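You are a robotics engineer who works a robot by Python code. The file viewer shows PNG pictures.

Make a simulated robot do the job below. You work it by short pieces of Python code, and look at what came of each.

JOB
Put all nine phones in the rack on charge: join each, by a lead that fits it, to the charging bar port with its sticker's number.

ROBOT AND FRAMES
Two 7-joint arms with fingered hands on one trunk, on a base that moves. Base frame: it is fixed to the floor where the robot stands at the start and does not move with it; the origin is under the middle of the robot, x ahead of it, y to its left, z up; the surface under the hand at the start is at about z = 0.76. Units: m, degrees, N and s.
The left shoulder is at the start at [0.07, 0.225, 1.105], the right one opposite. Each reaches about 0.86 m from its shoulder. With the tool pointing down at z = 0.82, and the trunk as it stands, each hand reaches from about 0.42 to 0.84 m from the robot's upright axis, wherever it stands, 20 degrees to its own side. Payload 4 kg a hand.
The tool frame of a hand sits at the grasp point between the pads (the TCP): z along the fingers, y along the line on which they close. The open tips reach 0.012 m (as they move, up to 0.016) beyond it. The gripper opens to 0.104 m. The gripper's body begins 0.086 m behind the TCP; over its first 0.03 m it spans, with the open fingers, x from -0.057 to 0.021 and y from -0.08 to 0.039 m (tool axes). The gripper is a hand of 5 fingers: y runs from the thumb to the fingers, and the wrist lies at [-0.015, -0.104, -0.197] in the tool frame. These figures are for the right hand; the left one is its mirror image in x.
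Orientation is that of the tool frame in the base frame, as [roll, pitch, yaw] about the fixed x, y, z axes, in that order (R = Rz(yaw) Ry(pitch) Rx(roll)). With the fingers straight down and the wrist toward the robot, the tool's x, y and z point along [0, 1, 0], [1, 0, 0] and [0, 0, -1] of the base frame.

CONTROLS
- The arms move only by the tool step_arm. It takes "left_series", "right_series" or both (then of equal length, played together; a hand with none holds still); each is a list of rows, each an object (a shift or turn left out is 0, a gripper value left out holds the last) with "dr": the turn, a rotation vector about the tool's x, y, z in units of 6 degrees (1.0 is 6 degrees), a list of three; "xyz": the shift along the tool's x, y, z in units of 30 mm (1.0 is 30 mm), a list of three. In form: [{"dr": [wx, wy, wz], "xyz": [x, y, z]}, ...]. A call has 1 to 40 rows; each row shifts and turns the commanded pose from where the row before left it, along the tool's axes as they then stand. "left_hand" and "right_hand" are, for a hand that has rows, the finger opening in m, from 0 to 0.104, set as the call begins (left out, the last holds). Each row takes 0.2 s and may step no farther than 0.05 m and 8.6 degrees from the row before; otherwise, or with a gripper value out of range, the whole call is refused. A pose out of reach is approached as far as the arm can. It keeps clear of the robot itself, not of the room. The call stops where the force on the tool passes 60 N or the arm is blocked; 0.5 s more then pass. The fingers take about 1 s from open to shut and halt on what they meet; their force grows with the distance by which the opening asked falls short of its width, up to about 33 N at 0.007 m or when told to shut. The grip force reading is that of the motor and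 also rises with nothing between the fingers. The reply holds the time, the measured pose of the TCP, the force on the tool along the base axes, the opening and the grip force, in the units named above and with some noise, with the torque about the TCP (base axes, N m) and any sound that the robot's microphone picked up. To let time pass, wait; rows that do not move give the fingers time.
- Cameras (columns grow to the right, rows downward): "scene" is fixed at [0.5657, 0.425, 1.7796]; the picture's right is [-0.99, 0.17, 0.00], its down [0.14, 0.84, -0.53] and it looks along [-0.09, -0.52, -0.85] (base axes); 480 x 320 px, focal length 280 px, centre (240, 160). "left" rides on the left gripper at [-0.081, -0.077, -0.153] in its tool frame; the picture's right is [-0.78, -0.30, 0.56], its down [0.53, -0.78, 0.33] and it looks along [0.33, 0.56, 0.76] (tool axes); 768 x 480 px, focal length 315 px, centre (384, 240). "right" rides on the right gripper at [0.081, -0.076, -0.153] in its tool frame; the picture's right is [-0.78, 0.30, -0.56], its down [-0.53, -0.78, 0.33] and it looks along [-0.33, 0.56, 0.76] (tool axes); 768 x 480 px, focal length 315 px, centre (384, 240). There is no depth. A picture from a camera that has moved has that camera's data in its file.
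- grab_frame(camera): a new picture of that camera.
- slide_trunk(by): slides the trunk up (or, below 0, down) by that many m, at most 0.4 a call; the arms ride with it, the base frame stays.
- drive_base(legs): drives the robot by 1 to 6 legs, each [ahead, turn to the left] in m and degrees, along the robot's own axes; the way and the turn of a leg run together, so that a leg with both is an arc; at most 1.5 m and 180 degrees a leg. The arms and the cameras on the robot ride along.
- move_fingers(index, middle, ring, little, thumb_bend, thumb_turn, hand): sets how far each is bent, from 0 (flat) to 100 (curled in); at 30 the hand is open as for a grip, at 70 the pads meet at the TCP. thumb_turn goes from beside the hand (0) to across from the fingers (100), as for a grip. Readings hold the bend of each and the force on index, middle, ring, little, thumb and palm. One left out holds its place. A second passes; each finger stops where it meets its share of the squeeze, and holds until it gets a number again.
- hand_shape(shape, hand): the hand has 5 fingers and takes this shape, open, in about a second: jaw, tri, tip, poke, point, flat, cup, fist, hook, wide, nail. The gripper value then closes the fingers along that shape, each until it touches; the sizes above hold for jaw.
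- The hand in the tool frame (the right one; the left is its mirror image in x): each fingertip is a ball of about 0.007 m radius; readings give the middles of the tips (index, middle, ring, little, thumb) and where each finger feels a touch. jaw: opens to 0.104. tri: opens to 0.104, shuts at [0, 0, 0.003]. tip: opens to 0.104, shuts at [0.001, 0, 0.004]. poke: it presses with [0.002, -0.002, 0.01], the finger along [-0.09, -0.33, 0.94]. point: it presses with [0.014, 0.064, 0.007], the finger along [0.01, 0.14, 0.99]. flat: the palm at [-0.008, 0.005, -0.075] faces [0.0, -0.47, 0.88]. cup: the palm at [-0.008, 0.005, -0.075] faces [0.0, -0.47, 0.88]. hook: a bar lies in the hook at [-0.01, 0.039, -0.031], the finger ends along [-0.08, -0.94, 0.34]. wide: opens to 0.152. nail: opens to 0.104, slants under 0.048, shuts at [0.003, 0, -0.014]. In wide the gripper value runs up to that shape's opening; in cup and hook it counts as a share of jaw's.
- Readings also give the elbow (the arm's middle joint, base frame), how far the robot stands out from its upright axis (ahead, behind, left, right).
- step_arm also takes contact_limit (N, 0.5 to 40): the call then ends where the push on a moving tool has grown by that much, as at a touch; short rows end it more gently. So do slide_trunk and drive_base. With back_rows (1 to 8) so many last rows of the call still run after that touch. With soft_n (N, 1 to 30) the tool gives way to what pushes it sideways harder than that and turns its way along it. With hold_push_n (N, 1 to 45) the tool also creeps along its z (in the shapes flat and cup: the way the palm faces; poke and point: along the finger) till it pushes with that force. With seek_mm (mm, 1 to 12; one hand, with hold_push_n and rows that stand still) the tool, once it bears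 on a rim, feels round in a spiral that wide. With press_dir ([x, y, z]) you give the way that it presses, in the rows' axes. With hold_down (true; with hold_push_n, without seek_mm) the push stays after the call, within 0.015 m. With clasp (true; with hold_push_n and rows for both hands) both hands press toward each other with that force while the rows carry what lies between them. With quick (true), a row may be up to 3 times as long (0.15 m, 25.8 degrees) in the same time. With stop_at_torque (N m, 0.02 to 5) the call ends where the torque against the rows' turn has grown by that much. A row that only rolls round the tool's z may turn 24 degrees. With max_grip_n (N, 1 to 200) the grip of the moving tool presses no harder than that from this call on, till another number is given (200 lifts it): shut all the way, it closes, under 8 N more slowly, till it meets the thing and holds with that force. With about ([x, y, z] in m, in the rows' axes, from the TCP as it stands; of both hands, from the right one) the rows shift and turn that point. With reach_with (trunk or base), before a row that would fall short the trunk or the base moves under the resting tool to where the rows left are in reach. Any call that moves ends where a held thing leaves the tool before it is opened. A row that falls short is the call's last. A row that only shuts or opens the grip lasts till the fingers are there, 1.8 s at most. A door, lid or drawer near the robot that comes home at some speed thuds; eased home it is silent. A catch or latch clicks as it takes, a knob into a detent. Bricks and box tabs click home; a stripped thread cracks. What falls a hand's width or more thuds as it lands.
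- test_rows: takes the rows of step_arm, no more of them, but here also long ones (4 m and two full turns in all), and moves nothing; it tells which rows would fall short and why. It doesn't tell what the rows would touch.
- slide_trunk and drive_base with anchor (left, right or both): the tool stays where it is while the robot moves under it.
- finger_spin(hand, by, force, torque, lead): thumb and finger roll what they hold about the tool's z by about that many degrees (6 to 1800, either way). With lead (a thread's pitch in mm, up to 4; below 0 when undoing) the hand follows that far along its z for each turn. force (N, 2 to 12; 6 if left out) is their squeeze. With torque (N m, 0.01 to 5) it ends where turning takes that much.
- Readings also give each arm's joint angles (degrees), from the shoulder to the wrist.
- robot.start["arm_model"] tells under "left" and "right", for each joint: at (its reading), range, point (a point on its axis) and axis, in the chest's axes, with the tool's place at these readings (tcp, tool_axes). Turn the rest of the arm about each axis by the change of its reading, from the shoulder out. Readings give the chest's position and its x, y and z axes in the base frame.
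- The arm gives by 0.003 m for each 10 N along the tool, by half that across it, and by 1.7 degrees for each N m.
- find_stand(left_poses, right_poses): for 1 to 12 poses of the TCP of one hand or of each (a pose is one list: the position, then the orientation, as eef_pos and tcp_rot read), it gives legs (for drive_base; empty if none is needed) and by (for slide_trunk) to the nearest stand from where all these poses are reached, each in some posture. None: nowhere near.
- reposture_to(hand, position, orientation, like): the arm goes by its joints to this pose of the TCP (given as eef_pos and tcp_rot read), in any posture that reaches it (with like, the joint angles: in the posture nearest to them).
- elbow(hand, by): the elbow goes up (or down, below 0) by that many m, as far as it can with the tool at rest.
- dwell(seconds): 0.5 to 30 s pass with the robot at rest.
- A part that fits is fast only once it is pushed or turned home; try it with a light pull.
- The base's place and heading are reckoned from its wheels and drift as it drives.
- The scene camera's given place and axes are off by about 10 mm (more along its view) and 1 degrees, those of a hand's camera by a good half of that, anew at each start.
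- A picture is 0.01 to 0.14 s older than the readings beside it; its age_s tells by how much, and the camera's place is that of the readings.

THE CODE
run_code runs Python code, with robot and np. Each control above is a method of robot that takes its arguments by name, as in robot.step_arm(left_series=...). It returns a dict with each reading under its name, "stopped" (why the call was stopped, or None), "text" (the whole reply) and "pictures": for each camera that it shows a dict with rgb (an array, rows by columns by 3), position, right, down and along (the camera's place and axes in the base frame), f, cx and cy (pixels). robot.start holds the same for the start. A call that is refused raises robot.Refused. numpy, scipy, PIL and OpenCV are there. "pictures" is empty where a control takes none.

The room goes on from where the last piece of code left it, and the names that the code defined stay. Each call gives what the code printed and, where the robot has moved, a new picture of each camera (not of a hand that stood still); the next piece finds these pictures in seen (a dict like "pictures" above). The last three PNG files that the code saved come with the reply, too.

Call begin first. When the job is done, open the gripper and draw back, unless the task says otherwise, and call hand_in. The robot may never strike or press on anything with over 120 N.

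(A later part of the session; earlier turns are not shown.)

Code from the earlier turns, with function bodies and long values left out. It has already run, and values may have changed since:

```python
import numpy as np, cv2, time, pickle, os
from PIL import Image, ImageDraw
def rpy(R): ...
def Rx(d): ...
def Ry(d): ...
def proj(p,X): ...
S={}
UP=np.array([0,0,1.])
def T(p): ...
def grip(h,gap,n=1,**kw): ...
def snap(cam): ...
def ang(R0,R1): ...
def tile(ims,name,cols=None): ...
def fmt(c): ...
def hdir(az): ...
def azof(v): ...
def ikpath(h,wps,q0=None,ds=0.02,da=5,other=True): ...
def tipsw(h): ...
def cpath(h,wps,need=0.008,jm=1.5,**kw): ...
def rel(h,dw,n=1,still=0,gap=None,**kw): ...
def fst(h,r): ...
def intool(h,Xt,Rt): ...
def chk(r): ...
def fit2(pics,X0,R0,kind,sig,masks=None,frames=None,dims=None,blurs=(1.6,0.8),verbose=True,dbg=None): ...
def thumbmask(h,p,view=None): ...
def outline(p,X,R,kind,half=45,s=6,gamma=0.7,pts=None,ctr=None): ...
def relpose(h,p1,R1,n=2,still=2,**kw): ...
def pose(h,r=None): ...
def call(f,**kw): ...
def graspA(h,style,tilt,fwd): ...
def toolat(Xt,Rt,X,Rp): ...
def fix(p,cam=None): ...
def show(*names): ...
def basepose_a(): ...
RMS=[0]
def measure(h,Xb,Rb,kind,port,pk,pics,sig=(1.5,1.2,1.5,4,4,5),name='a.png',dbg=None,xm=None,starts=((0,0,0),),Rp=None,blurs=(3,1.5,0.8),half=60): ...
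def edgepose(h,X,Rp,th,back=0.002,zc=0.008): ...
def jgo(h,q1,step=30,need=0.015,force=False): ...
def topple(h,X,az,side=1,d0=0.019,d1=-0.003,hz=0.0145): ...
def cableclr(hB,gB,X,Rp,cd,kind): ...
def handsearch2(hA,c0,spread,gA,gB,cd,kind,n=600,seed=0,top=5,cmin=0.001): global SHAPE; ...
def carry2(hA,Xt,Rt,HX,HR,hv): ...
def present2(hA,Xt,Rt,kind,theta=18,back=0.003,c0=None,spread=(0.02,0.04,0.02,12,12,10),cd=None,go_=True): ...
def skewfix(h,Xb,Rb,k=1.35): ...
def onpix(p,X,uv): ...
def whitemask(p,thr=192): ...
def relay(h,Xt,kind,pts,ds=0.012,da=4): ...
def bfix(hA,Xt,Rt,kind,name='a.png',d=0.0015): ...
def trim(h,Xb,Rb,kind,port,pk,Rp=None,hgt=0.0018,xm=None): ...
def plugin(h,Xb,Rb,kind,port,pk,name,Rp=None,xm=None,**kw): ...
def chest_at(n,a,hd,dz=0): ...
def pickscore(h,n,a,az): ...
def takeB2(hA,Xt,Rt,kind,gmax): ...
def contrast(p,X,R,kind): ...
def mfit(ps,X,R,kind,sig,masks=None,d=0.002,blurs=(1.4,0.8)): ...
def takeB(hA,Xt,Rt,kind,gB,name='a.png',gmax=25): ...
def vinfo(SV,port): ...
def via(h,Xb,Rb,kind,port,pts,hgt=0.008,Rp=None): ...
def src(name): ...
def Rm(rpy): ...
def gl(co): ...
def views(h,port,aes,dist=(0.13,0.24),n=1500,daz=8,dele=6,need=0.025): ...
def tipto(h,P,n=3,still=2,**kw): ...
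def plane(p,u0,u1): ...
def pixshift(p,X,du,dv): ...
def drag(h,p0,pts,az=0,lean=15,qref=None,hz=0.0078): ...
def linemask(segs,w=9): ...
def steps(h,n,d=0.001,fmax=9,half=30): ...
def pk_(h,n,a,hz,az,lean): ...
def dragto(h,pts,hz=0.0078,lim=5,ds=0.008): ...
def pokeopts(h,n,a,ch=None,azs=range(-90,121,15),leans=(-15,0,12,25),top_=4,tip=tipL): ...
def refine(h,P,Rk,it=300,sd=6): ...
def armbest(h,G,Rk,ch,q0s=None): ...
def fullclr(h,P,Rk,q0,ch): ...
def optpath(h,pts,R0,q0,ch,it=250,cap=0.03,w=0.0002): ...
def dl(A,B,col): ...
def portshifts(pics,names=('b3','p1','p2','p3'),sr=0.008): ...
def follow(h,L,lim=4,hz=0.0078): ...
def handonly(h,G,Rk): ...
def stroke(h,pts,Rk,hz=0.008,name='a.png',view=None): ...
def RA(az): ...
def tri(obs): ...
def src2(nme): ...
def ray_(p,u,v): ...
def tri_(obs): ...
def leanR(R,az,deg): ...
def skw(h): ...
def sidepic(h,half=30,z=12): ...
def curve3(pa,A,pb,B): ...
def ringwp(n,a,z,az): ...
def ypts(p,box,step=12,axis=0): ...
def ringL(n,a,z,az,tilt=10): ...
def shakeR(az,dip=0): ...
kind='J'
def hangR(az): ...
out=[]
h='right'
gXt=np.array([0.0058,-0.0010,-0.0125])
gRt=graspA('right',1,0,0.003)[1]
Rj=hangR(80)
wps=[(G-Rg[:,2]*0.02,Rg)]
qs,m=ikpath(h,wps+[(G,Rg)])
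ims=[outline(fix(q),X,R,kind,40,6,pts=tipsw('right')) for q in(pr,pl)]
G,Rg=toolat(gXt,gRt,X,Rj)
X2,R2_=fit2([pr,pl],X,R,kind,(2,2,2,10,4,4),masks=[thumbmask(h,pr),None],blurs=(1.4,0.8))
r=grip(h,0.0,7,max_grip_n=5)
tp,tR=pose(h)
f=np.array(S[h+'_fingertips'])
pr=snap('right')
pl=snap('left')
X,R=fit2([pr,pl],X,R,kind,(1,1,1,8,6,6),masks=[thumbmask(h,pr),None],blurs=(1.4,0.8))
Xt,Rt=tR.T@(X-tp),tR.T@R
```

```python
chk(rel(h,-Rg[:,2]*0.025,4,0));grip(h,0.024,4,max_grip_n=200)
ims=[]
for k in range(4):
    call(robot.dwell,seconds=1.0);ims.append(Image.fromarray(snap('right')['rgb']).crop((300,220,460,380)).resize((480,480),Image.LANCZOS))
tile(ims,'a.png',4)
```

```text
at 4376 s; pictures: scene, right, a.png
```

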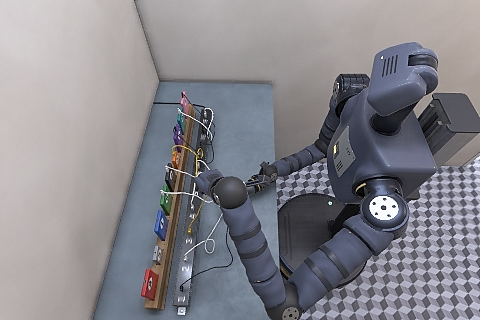

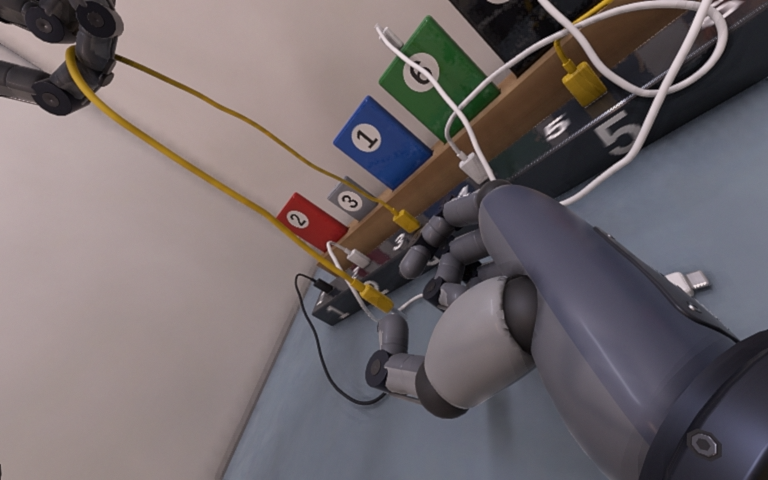

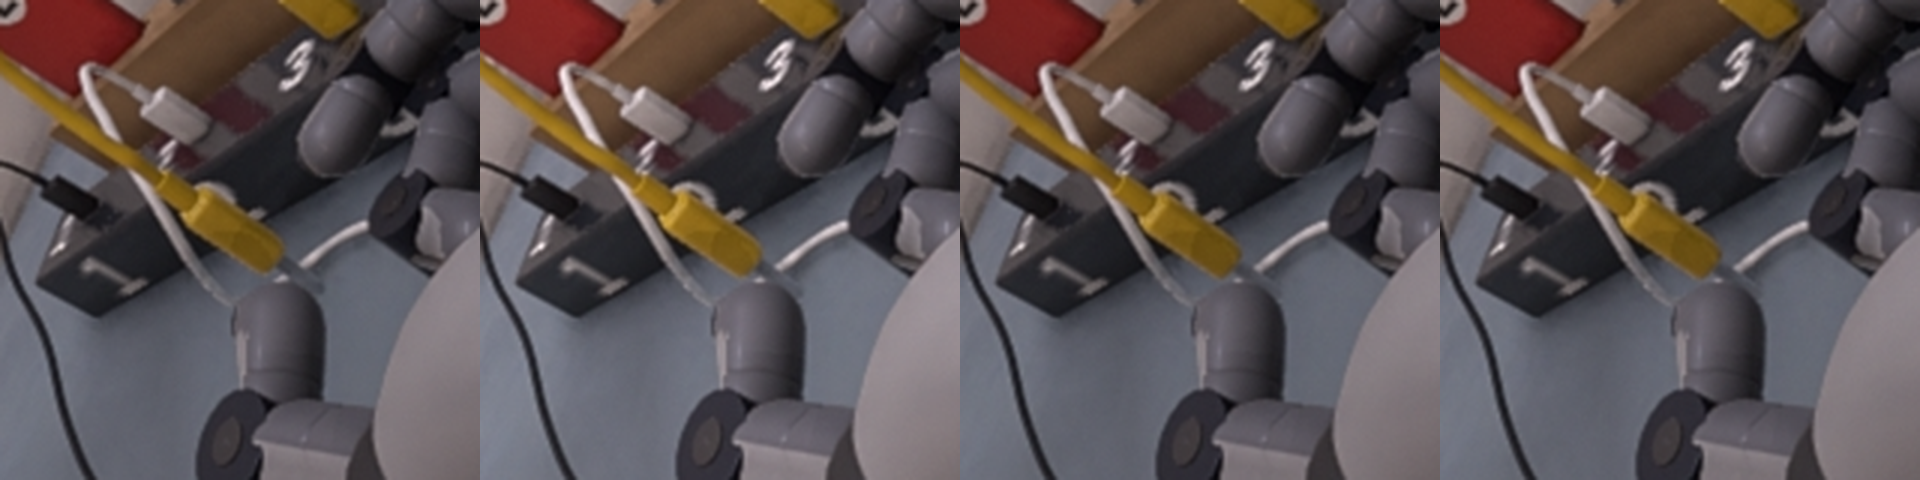

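```python
def fitjack(X,R,rolls=(0,30,60),sig=(2,2,2,15,5,5)):
    pr=snap('right');pl=snap('left');out=[]
    for ro in rolls:
        x,r_=fit2([pr,pl],X,R@Rx(ro),kind,sig,masks=[thumbmask('right',pr),None],blurs=(1.4,0.8),verbose=False);out.append((RMS[0],x,r_))
    print('  jack',[(round(float(o[0]),1),round(azof(-o[2][:,2])%90)) for o in out])
    _,X,R=min(out,key=lambda o:o[0]);tp,tR=pose('right');print('  at',T(X).round(4),'axis',T(R[:,0]).round(2),'tool',(tR.T@(X-tp)*1e3).round(1))
    return X,R,[outline(fix(q),X,R,kind,40,6,pts=tipsw('right')) for q in(pr,pl)]
X,R,ims=fitjack(X2,hangR(80));tile([i.resize((800,800),Image.LANCZOS) for i in ims],'a.png',2)
```

```text
jack [(10.6, 6), (10.4, 7), (10.7, 8)]
  at [0.5091 0.1843 0.8517] axis [ 0.01  0.05 -1.  ] tool [ 4.9 -2.  10. ]
at 4376 s; pictures: a.png
```

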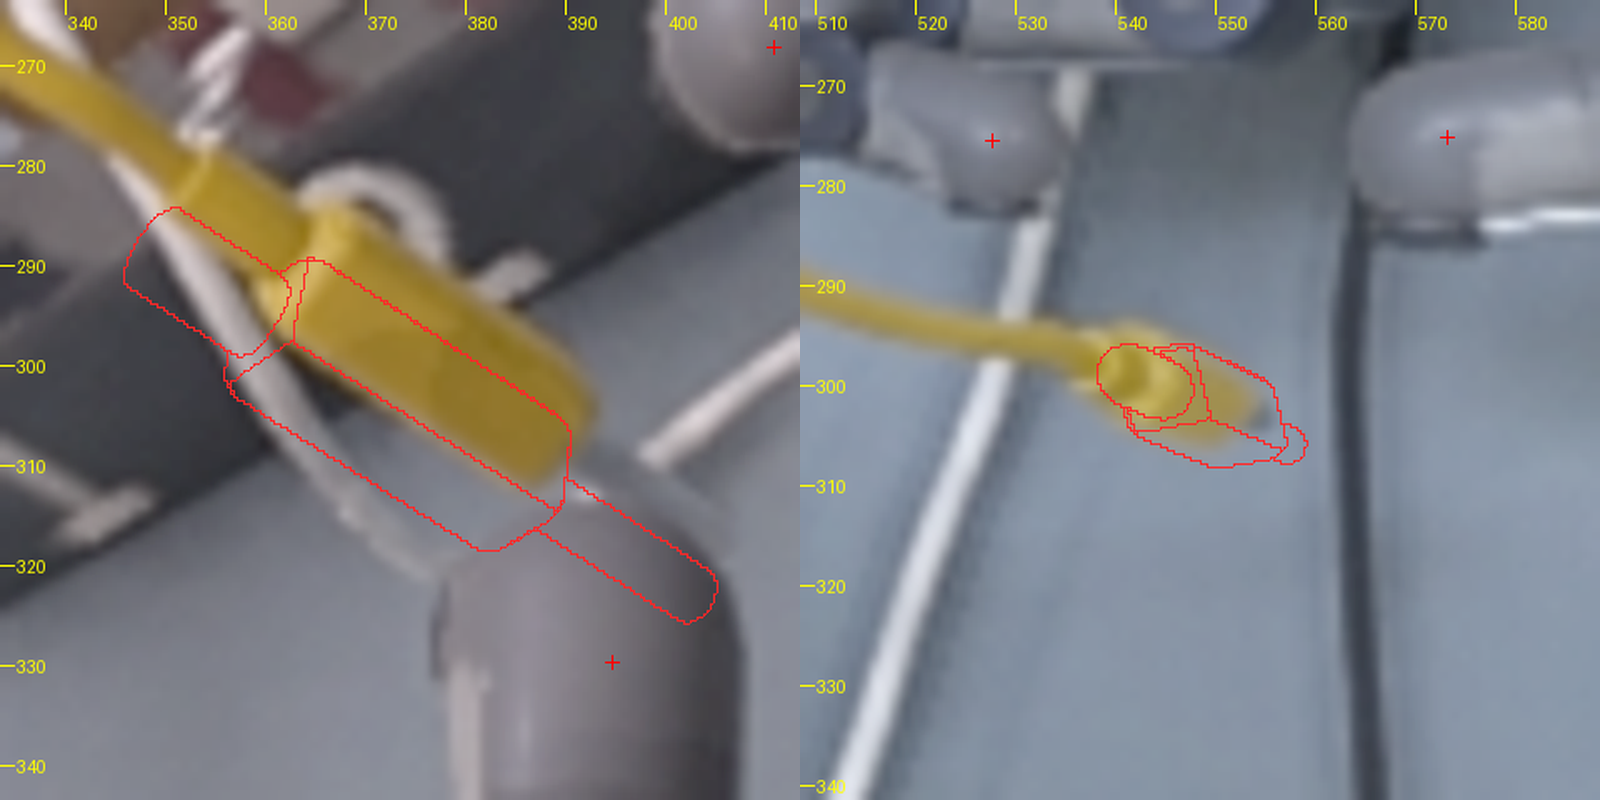

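```python
X=tri_([(snap('right'),377,297),(snap('left'),546,299.5)]);print(T(X))
X,R,ims=fitjack(X,hangR(80),rolls=(0,22,45,67));tile([i.resize((800,800),Image.LANCZOS) for i in ims],'a.png',2)
```

```text
[0.5117 0.1814 0.8522]
  jack [(7.9, 78), (7.7, 69), (7.5, 34), (8.1, 0)]
  at [0.5124 0.182  0.8519] axis [-0.02  0.04 -1.  ] tool [5.1 1.7 8.4]
at 4376 s; pictures: a.png
```

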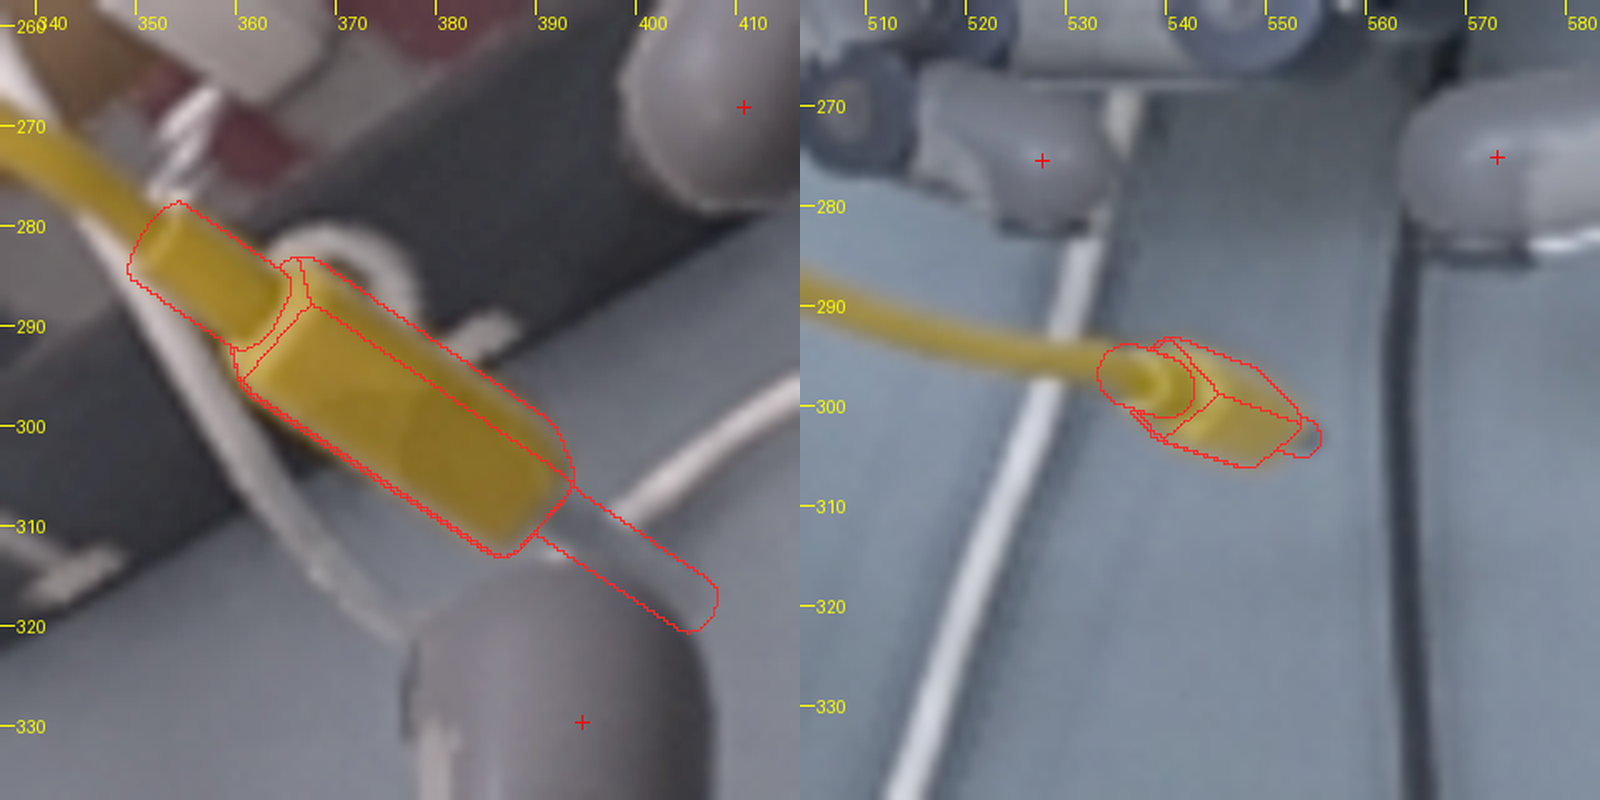

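```python
gXt=np.array([0.0058,-0.0015,-0.0140]);Rj=hangR(98);G,Rg=toolat(gXt,gRt,X,Rj)
wps=[(G-Rg[:,2]*0.022,Rg)];qs,m=ikpath(h,wps+[(G,Rg)]);print(fmt(m),qs[-1].round())
r=chk(cpath(h,wps,ds=0.008,da=3,still=2));r=chk(relpose(h,G,Rg,n=5,still=3))
X,R,ims=fitjack(X,R,rolls=(0,))
out=[]
def duo(): return [Image.fromarray(snap('right')['rgb']).crop((355,255,445,345)).resize((450,450),Image.LANCZOS),Image.fromarray(snap('left')['rgb']).crop((510,265,590,345)).resize((450,450),Image.LANCZOS)]
out.append(duo())
for g in(0.017,0.013):
    r=grip(h,g,4);print(g,r['right_fingertips'][0],r['right_fingertips'][4],r['right_finger_gap']);out.append(duo())
tile([o[0] for o in out]+[o[1] for o in out],'a.png',3)
```

```text
{'table': 0.01, 'bar': 0.07, 'rack': 0.134, 'phones': 0.165, 'wall': 0.231, 'body': 0.042, 'other': 0.172, 'jm': 30.004} [ 29.  20. -62.  96.  64.  -2.  61.]
  jack [(5.2, 43)]
  at [0.5121 0.1824 0.8514] axis [-0.01  0.08 -1.  ] tool [  5.5  -1.3 -13.6]
0.017 [0.0035, 0.0145, -0.0138] [0.004, -0.0171, -0.0161] 0.0176
0.013 [0.0034, 0.0143, -0.0146] [0.0026, -0.0135, -0.0149] 0.0131
at 4386 s; pictures: scene, right, a.png
```

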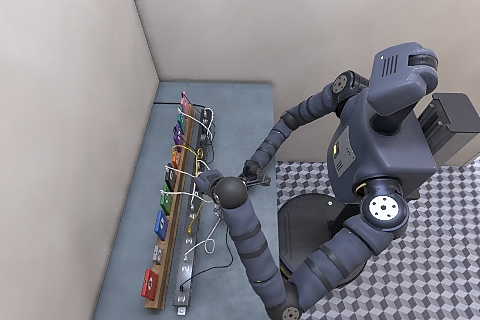

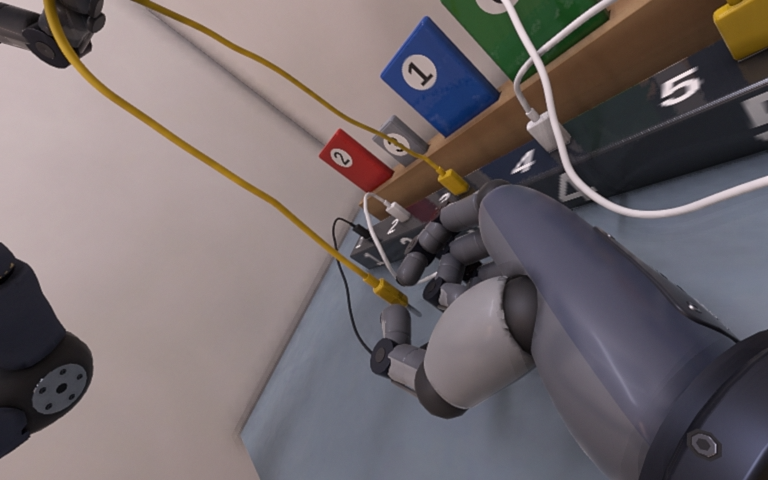

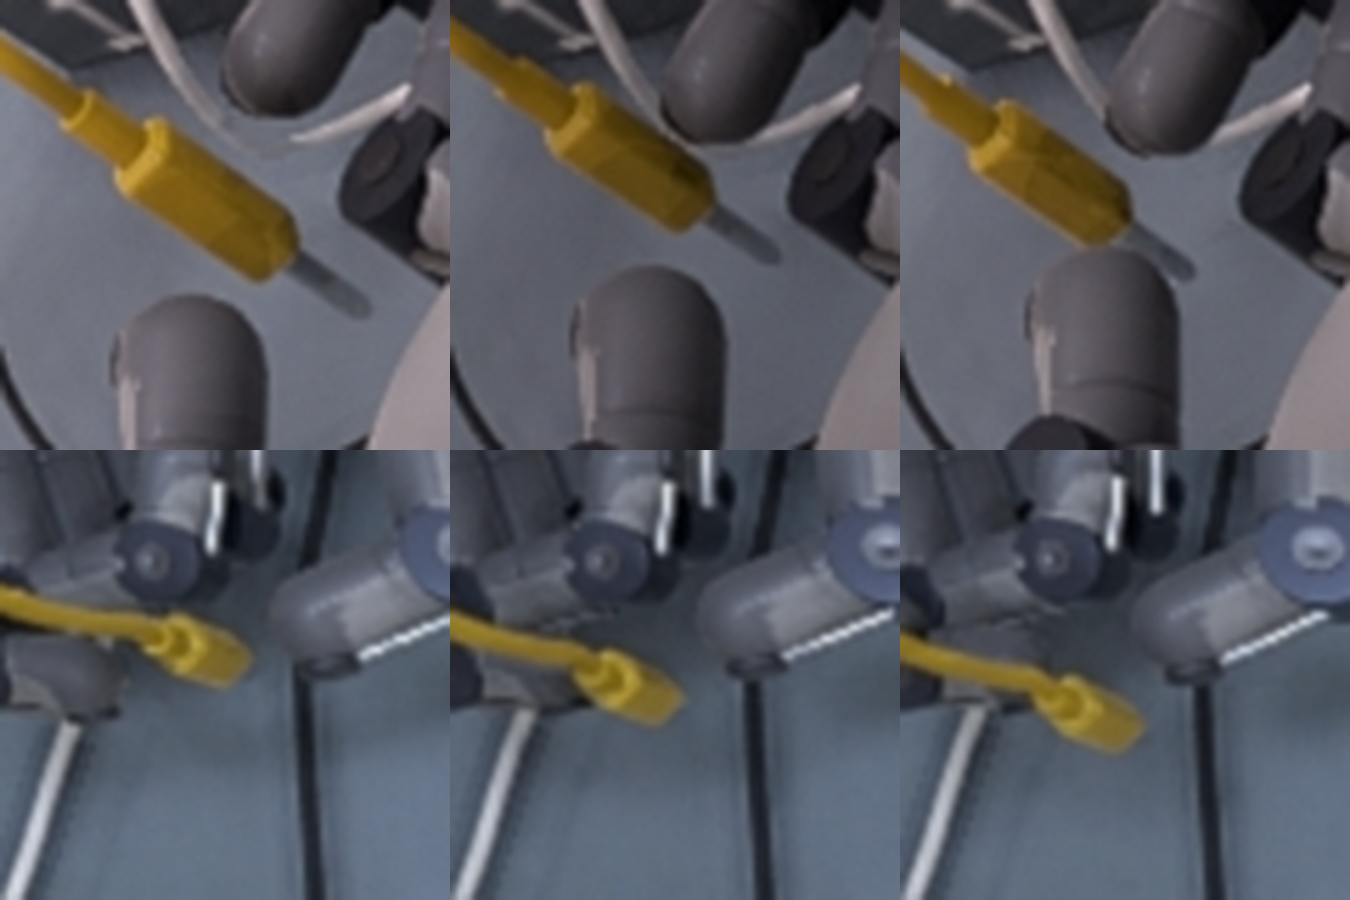

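```python
out=[]
for k in range(4):
    call(robot.dwell,seconds=0.7);out.append(duo())
tile([o[0] for o in out]+[o[1] for o in out],'a.png',4);print(T(S['left_ft_force']),S['right_finger forces'])
```

```text
[ 0.2266 -0.5645 -0.3   ] [0.1, 0.0, 0.0, 0.0, 0.1, 0.1]
at 4388 s; pictures: scene, a.png
```

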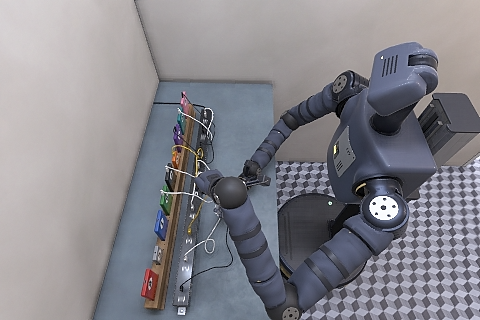

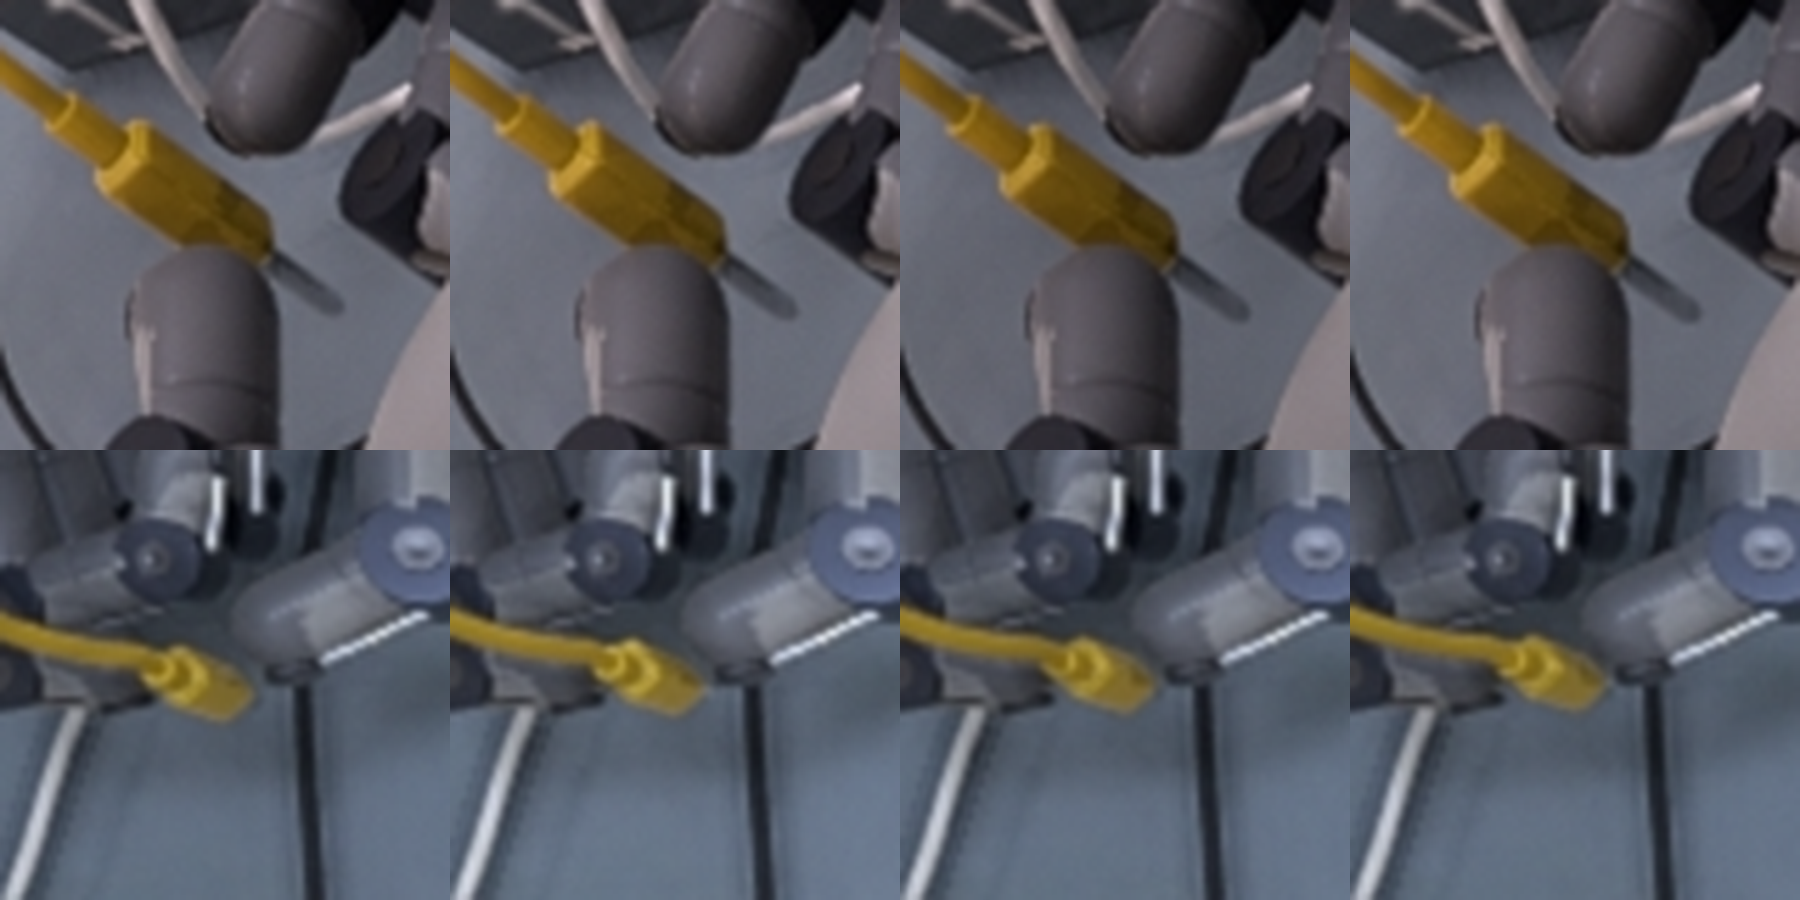

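```python
def yblob(p,c,rad=22):
    """centre of the jack's body: thickest yellow part near pixel c"""
    hsv=cv2.cvtColor(np.ascontiguousarray(p['rgb']),cv2.COLOR_RGB2HSV);m=((hsv[...,0]>15)&(hsv[...,0]<35)&(hsv[...,1]>110)&(hsv[...,2]>50)).astype(np.uint8)
    w=np.zeros_like(m);cv2.circle(w,(int(c[0]),int(c[1])),rad,1,-1);dt=cv2.distanceTransform(m,cv2.DIST_L2,5)*w
    vs,us=np.nonzero(dt>0.75*dt.max());return us.mean(),vs.mean()
def findjack(X,R,rolls=(0,30,60)):
    pr=snap('right');pl=snap('left');a=yblob(pr,proj(fix(pr),X),24);b=yblob(pl,proj(fix(pl),X),16)
    return fitjack(tri_([(pr,*a),(pl,*b)]),R,rolls=rolls)
call(robot.dwell,seconds=5)
X,R,ims=findjack(X,R);tile([i.resize((800,800),Image.LANCZOS) for i in ims],'a.png',2);print(S['right_fingertips'][0],S['right_fingertips'][4])
```

```text
jack [(6.3, 35), (6.3, 35), (6.5, 31)]
  at [0.512  0.1861 0.851 ] axis [-0.02  0.09 -1.  ] tool [ 5.1 -0.9 -9.9]
[0.0034, 0.0143, -0.0146] [0.0026, -0.0135, -0.0149]
at 4393 s; pictures: scene, a.png
```

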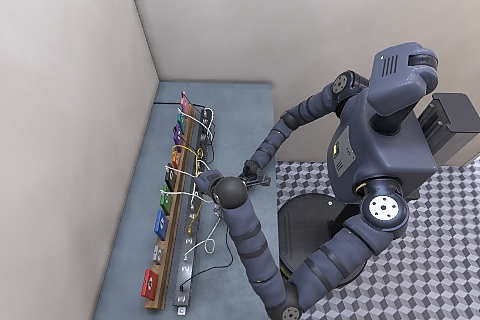

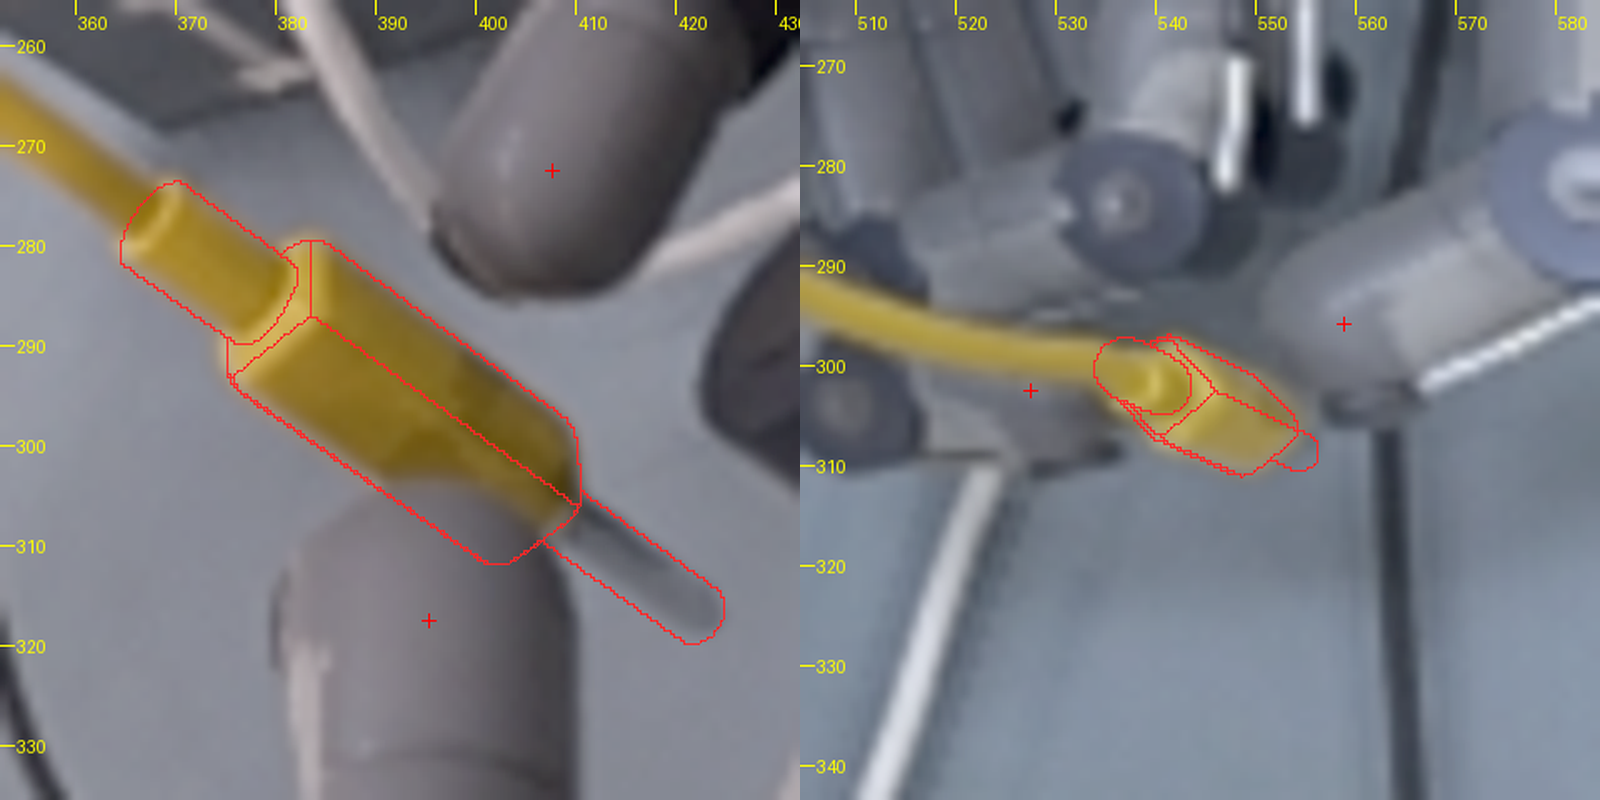

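```python
Rg=pose(h)[1];r=chk(rel(h,Rg[:,2]*0.0055,3,2))
X,R,ims=findjack(X,R,rolls=(0,));tp,tR=pose(h);x_=tR.T@(X-tp)
if abs(x_[2]+0.0152)<0.0018 and abs(x_[1]+0.0005)<0.002:
    r=grip(h,0.0,3,max_grip_n=8);fst(h,r)
    ims+=[outline(fix(snap(q)),X,R,kind,40,6,pts=tipsw('right')) for q in('right','left')]
tile(ims,'a.png',4)
```

```text
jack [(6.0, 37)]
  at [0.5122 0.1859 0.8507] axis [-0.01  0.09 -1.  ] tool [  4.9  -0.8 -15.4]
  tips [[0.0043, 0.0086, -0.0138], [0.0026, -0.0095, -0.0157]] touch [[0.0042, 0.004, -0.0147], [0.0025, -0.0037, -0.0178]] ff [5.5, 0.0, 0.0, 0.0, 5.3, 0.0] grip 7.9 gap 0.005 h [90.  88.3] F [ 0.2 -0.1 -0.3]
at 4396 s; pictures: scene, right, a.png
```

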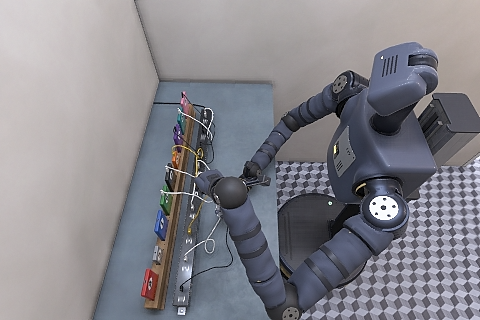

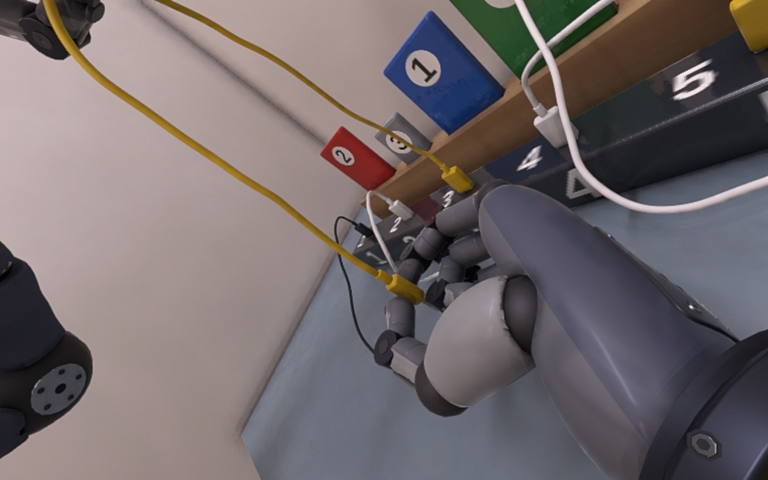

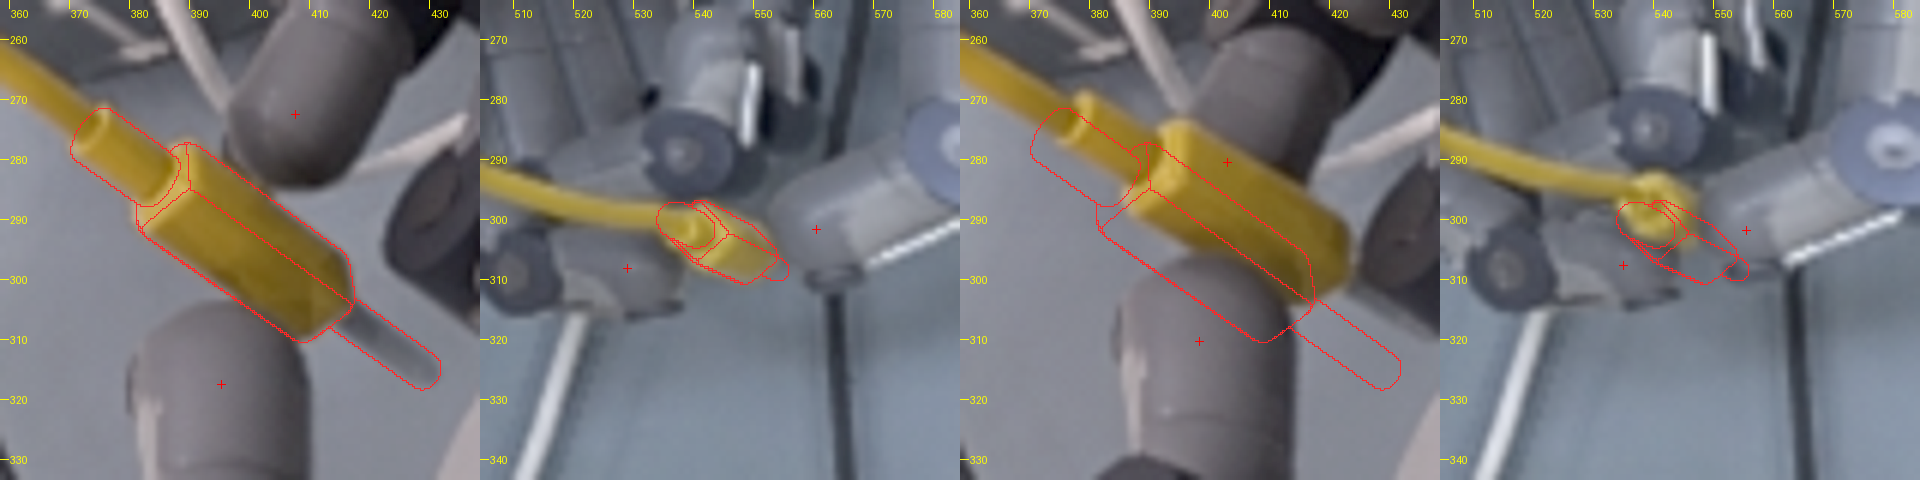

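```python
r=call(robot.dwell,seconds=1.0);fst(h,r)
pr=snap('right');pl=snap('left');X0=tri_([(pr,406,288),(pl,541,298)]);out=[]
for ro in(0,30,60):
  for pt in(0,12):
    x,r_=fit2([pr,pl],X0,hangR(98)@Ry(-pt)@Rx(ro),kind,(2,2,2,15,8,6),masks=[thumbmask('right',pr),None],blurs=(1.4,0.8),verbose=False);out.append((RMS[0],x,r_))
print([round(float(o[0]),1) for o in out]);_,X,R=min(out,key=lambda o:o[0]);tp,tR=pose(h);Xt,Rt=tR.T@(X-tp),tR.T@R;print(Xt,rpy(gRt.T@Rt).round(1))
tile([outline(fix(q),X,R,kind,36,11,pts=tipsw('right')) for q in(pr,pl)],'a.png',2)
```

```text
tips [[0.0043, 0.007, -0.0131], [0.0015, -0.01, -0.0159]] touch [[0.0037, 0.0028, -0.0137], [0.0039, -0.0047, -0.0168]] ff [6.3, 0.0, 0.0, 0.0, 6.1, 0.0] grip 8.2 gap 0.0031 h [90.  87.2] F [-0.4 -0.4 -0.1] 
[6.1, 7.4, 6.1, 7.8, 6.1, 7.5]
[ 0.0051  0.0004 -0.0196] [-11.    4.5   6.4]
at 4397 s; pictures: scene, a.png
```

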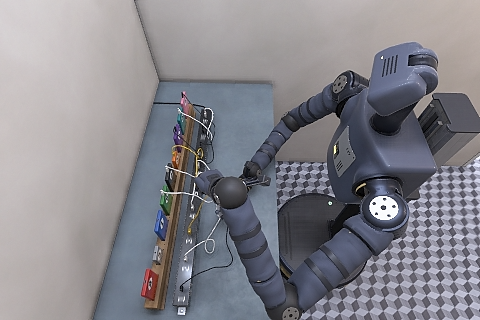

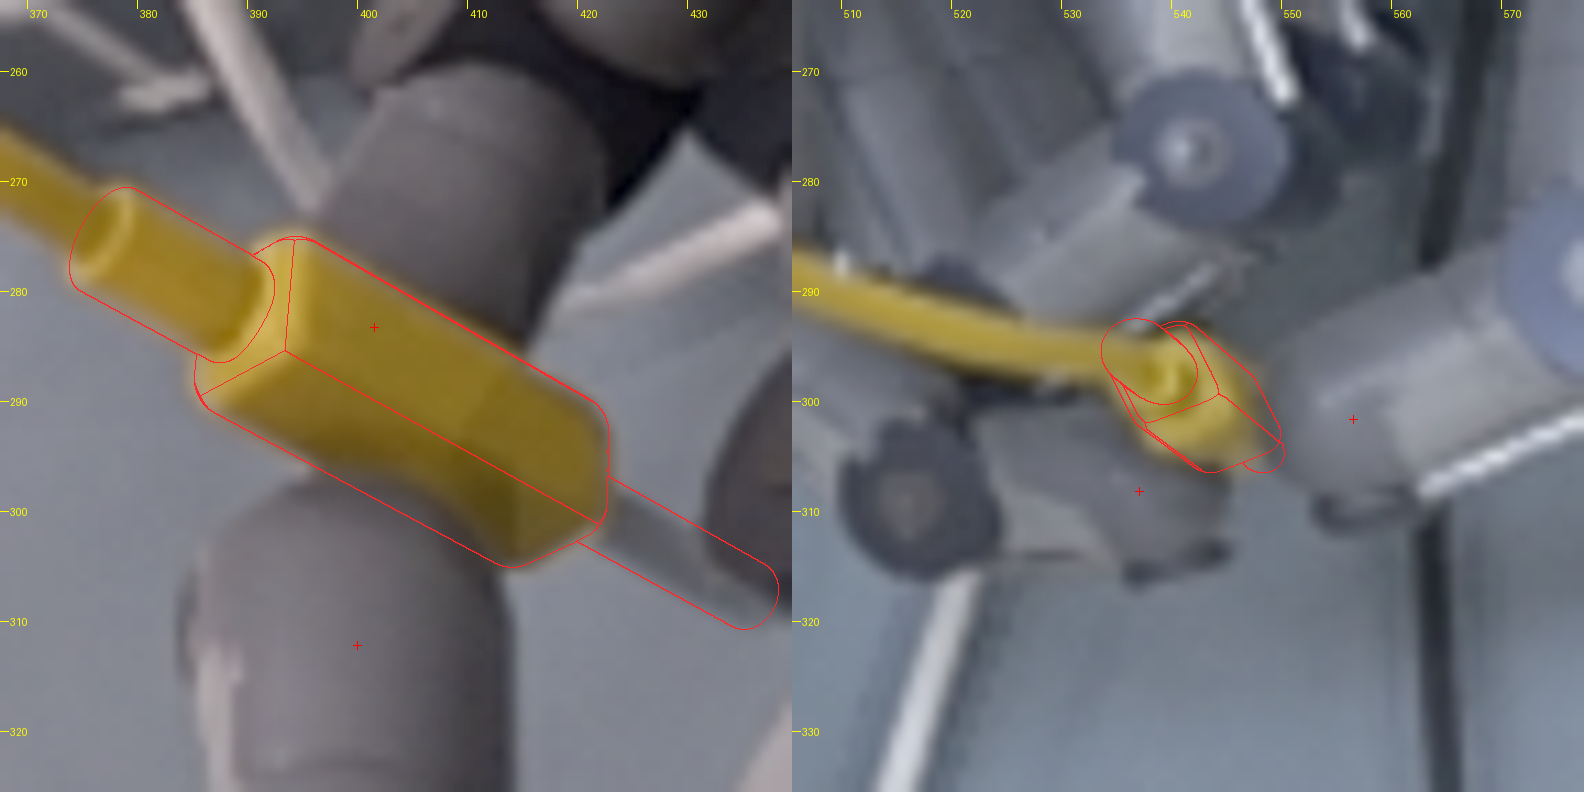

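```python
r=grip(h,0.013,4,max_grip_n=200);call(robot.dwell,seconds=6)
X,R,ims=findjack(X,hangR(98));tile([i.resize((800,800),Image.LANCZOS) for i in ims],'a.png',2);print(S['right_fingertips'][0],S['right_fingertips'][4])
```

```text
jack [(6.5, 31), (6.4, 39), (6.5, 33)]
  at [0.512  0.1875 0.8509] axis [-0.02  0.1  -1.  ] tool [  5.   -0.8 -13.8]
[0.0028, 0.0142, -0.0136] [0.0021, -0.0153, -0.015]
at 4405 s; pictures: scene, right, a.png
```

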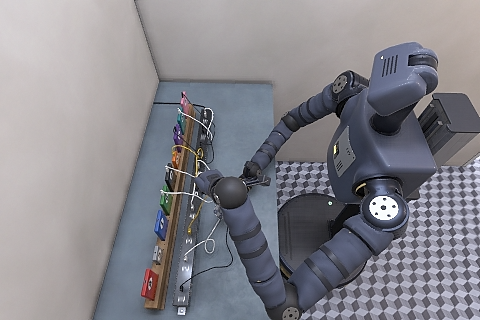

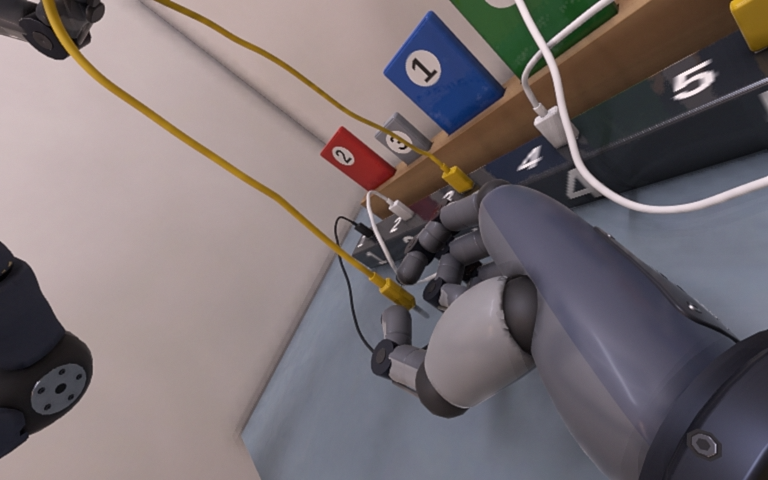

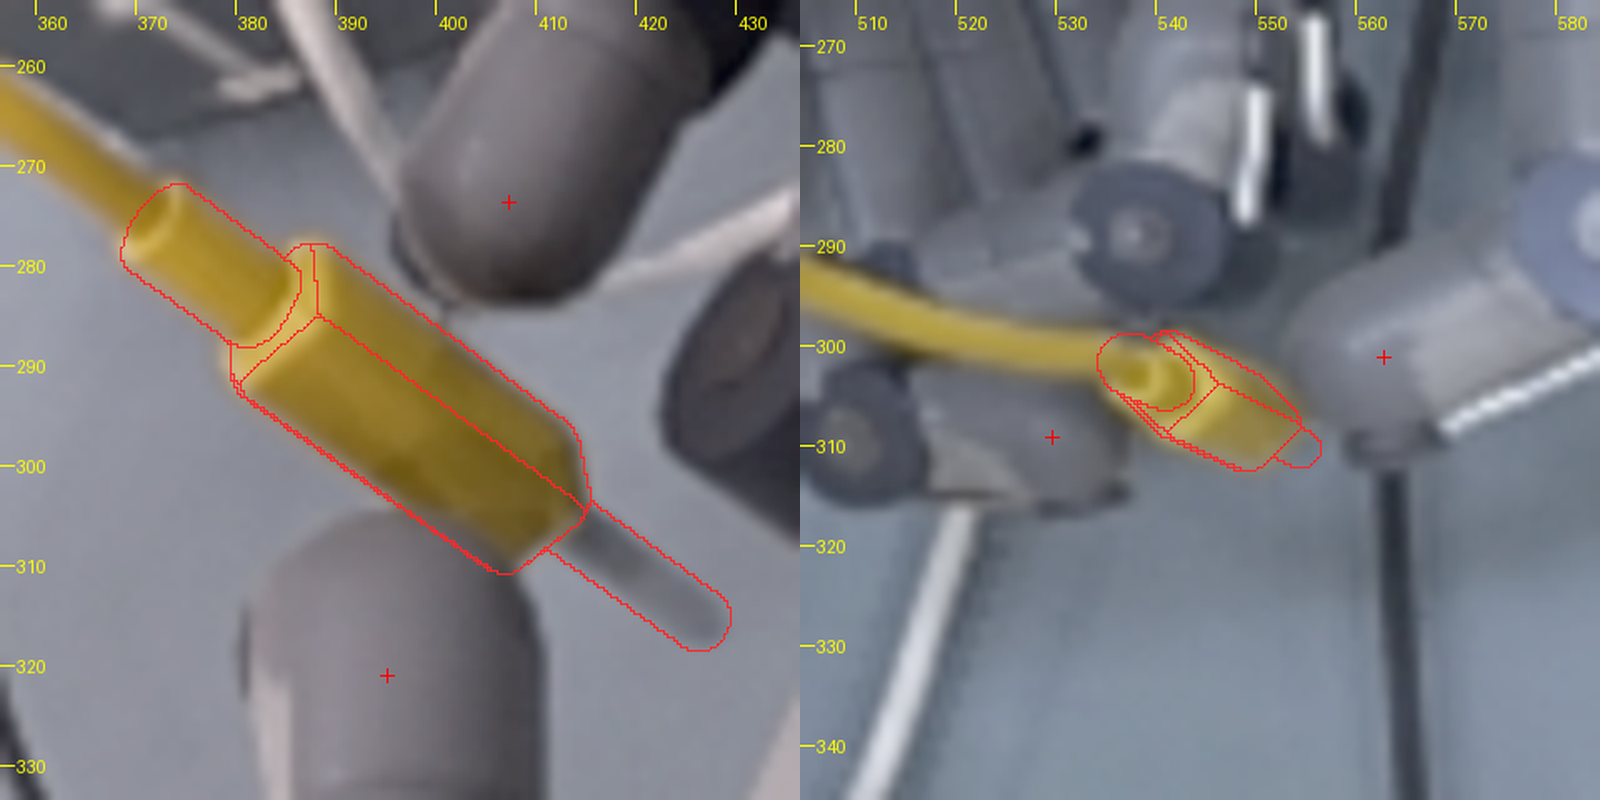

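```python
def fitheld(X):
    pr=snap('right');pl=snap('left');a=yblob(pr,proj(fix(pr),X),24);b=yblob(pl,proj(fix(pl),X),16);X0=tri_([(pr,*a),(pl,*b)]);out=[]
    for ro in(0,30,60):
      for pt in(-8,8):
        x,r_=fit2([pr,pl],X0,hangR(98)@Ry(pt)@Rx(ro),kind,(2,2,2,15,8,6),masks=[thumbmask('right',pr),None],blurs=(1.4,0.8),verbose=False);out.append((RMS[0],x,r_))
    print([round(float(o[0]),1) for o in out]);_,X,R=min(out,key=lambda o:o[0]);tp,tR=pose('right')
    R=min([R@Rx(k*90) for k in range(4)],key=lambda r_:ang(tR@gRt,r_));Xt,Rt=tR.T@(X-tp),tR.T@R;print('  held',Xt,rpy(gRt.T@Rt).round(1))
    tile([outline(fix(q),X,R,kind,36,11,pts=tipsw('right')) for q in(pr,pl)],'a.png',2);return X,R,Xt,Rt
r=chk(rel(h,-Rg[:,2]*0.0012,1,2))
r=grip(h,0.0,3,max_grip_n=8);fst(h,r)
r=grip(h,0.0,4,max_grip_n=5.5);fst(h,r)
X,R,Xt,Rt=fitheld(X)
```

```text
tips [[0.0036, 0.0075, -0.0149], [0.0039, -0.0107, -0.0161]] touch [[0.0039, 0.0032, -0.0132], [0.0034, -0.0055, -0.0113]] ff [5.5, 0.1, 0.1, 0.1, 6.6, 0.1] grip 7.9 gap 0.0051 h [89.1 89.4] F [ 0.2 -0.  -0.2] 
  tips [[0.0036, 0.007, -0.0136], [0.0026, -0.0123, -0.0148]] touch [[0.0043, 0.0029, -0.012], [0.0019, -0.0061, -0.0107]] ff [4.3, 0.1, 0.1, 0.0, 5.6, 0.0] grip 5.8 gap 0.0038 h [89.1 88.1] F [-0.1 -0.1  0. ] 
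[10.7, 10.0, 11.1, 9.9, 10.4, 9.6]
  held [ 0.0087 -0.0023 -0.0094] [-33.9  14.9   8.7]
at 4408 s; pictures: scene, right, a.png
```

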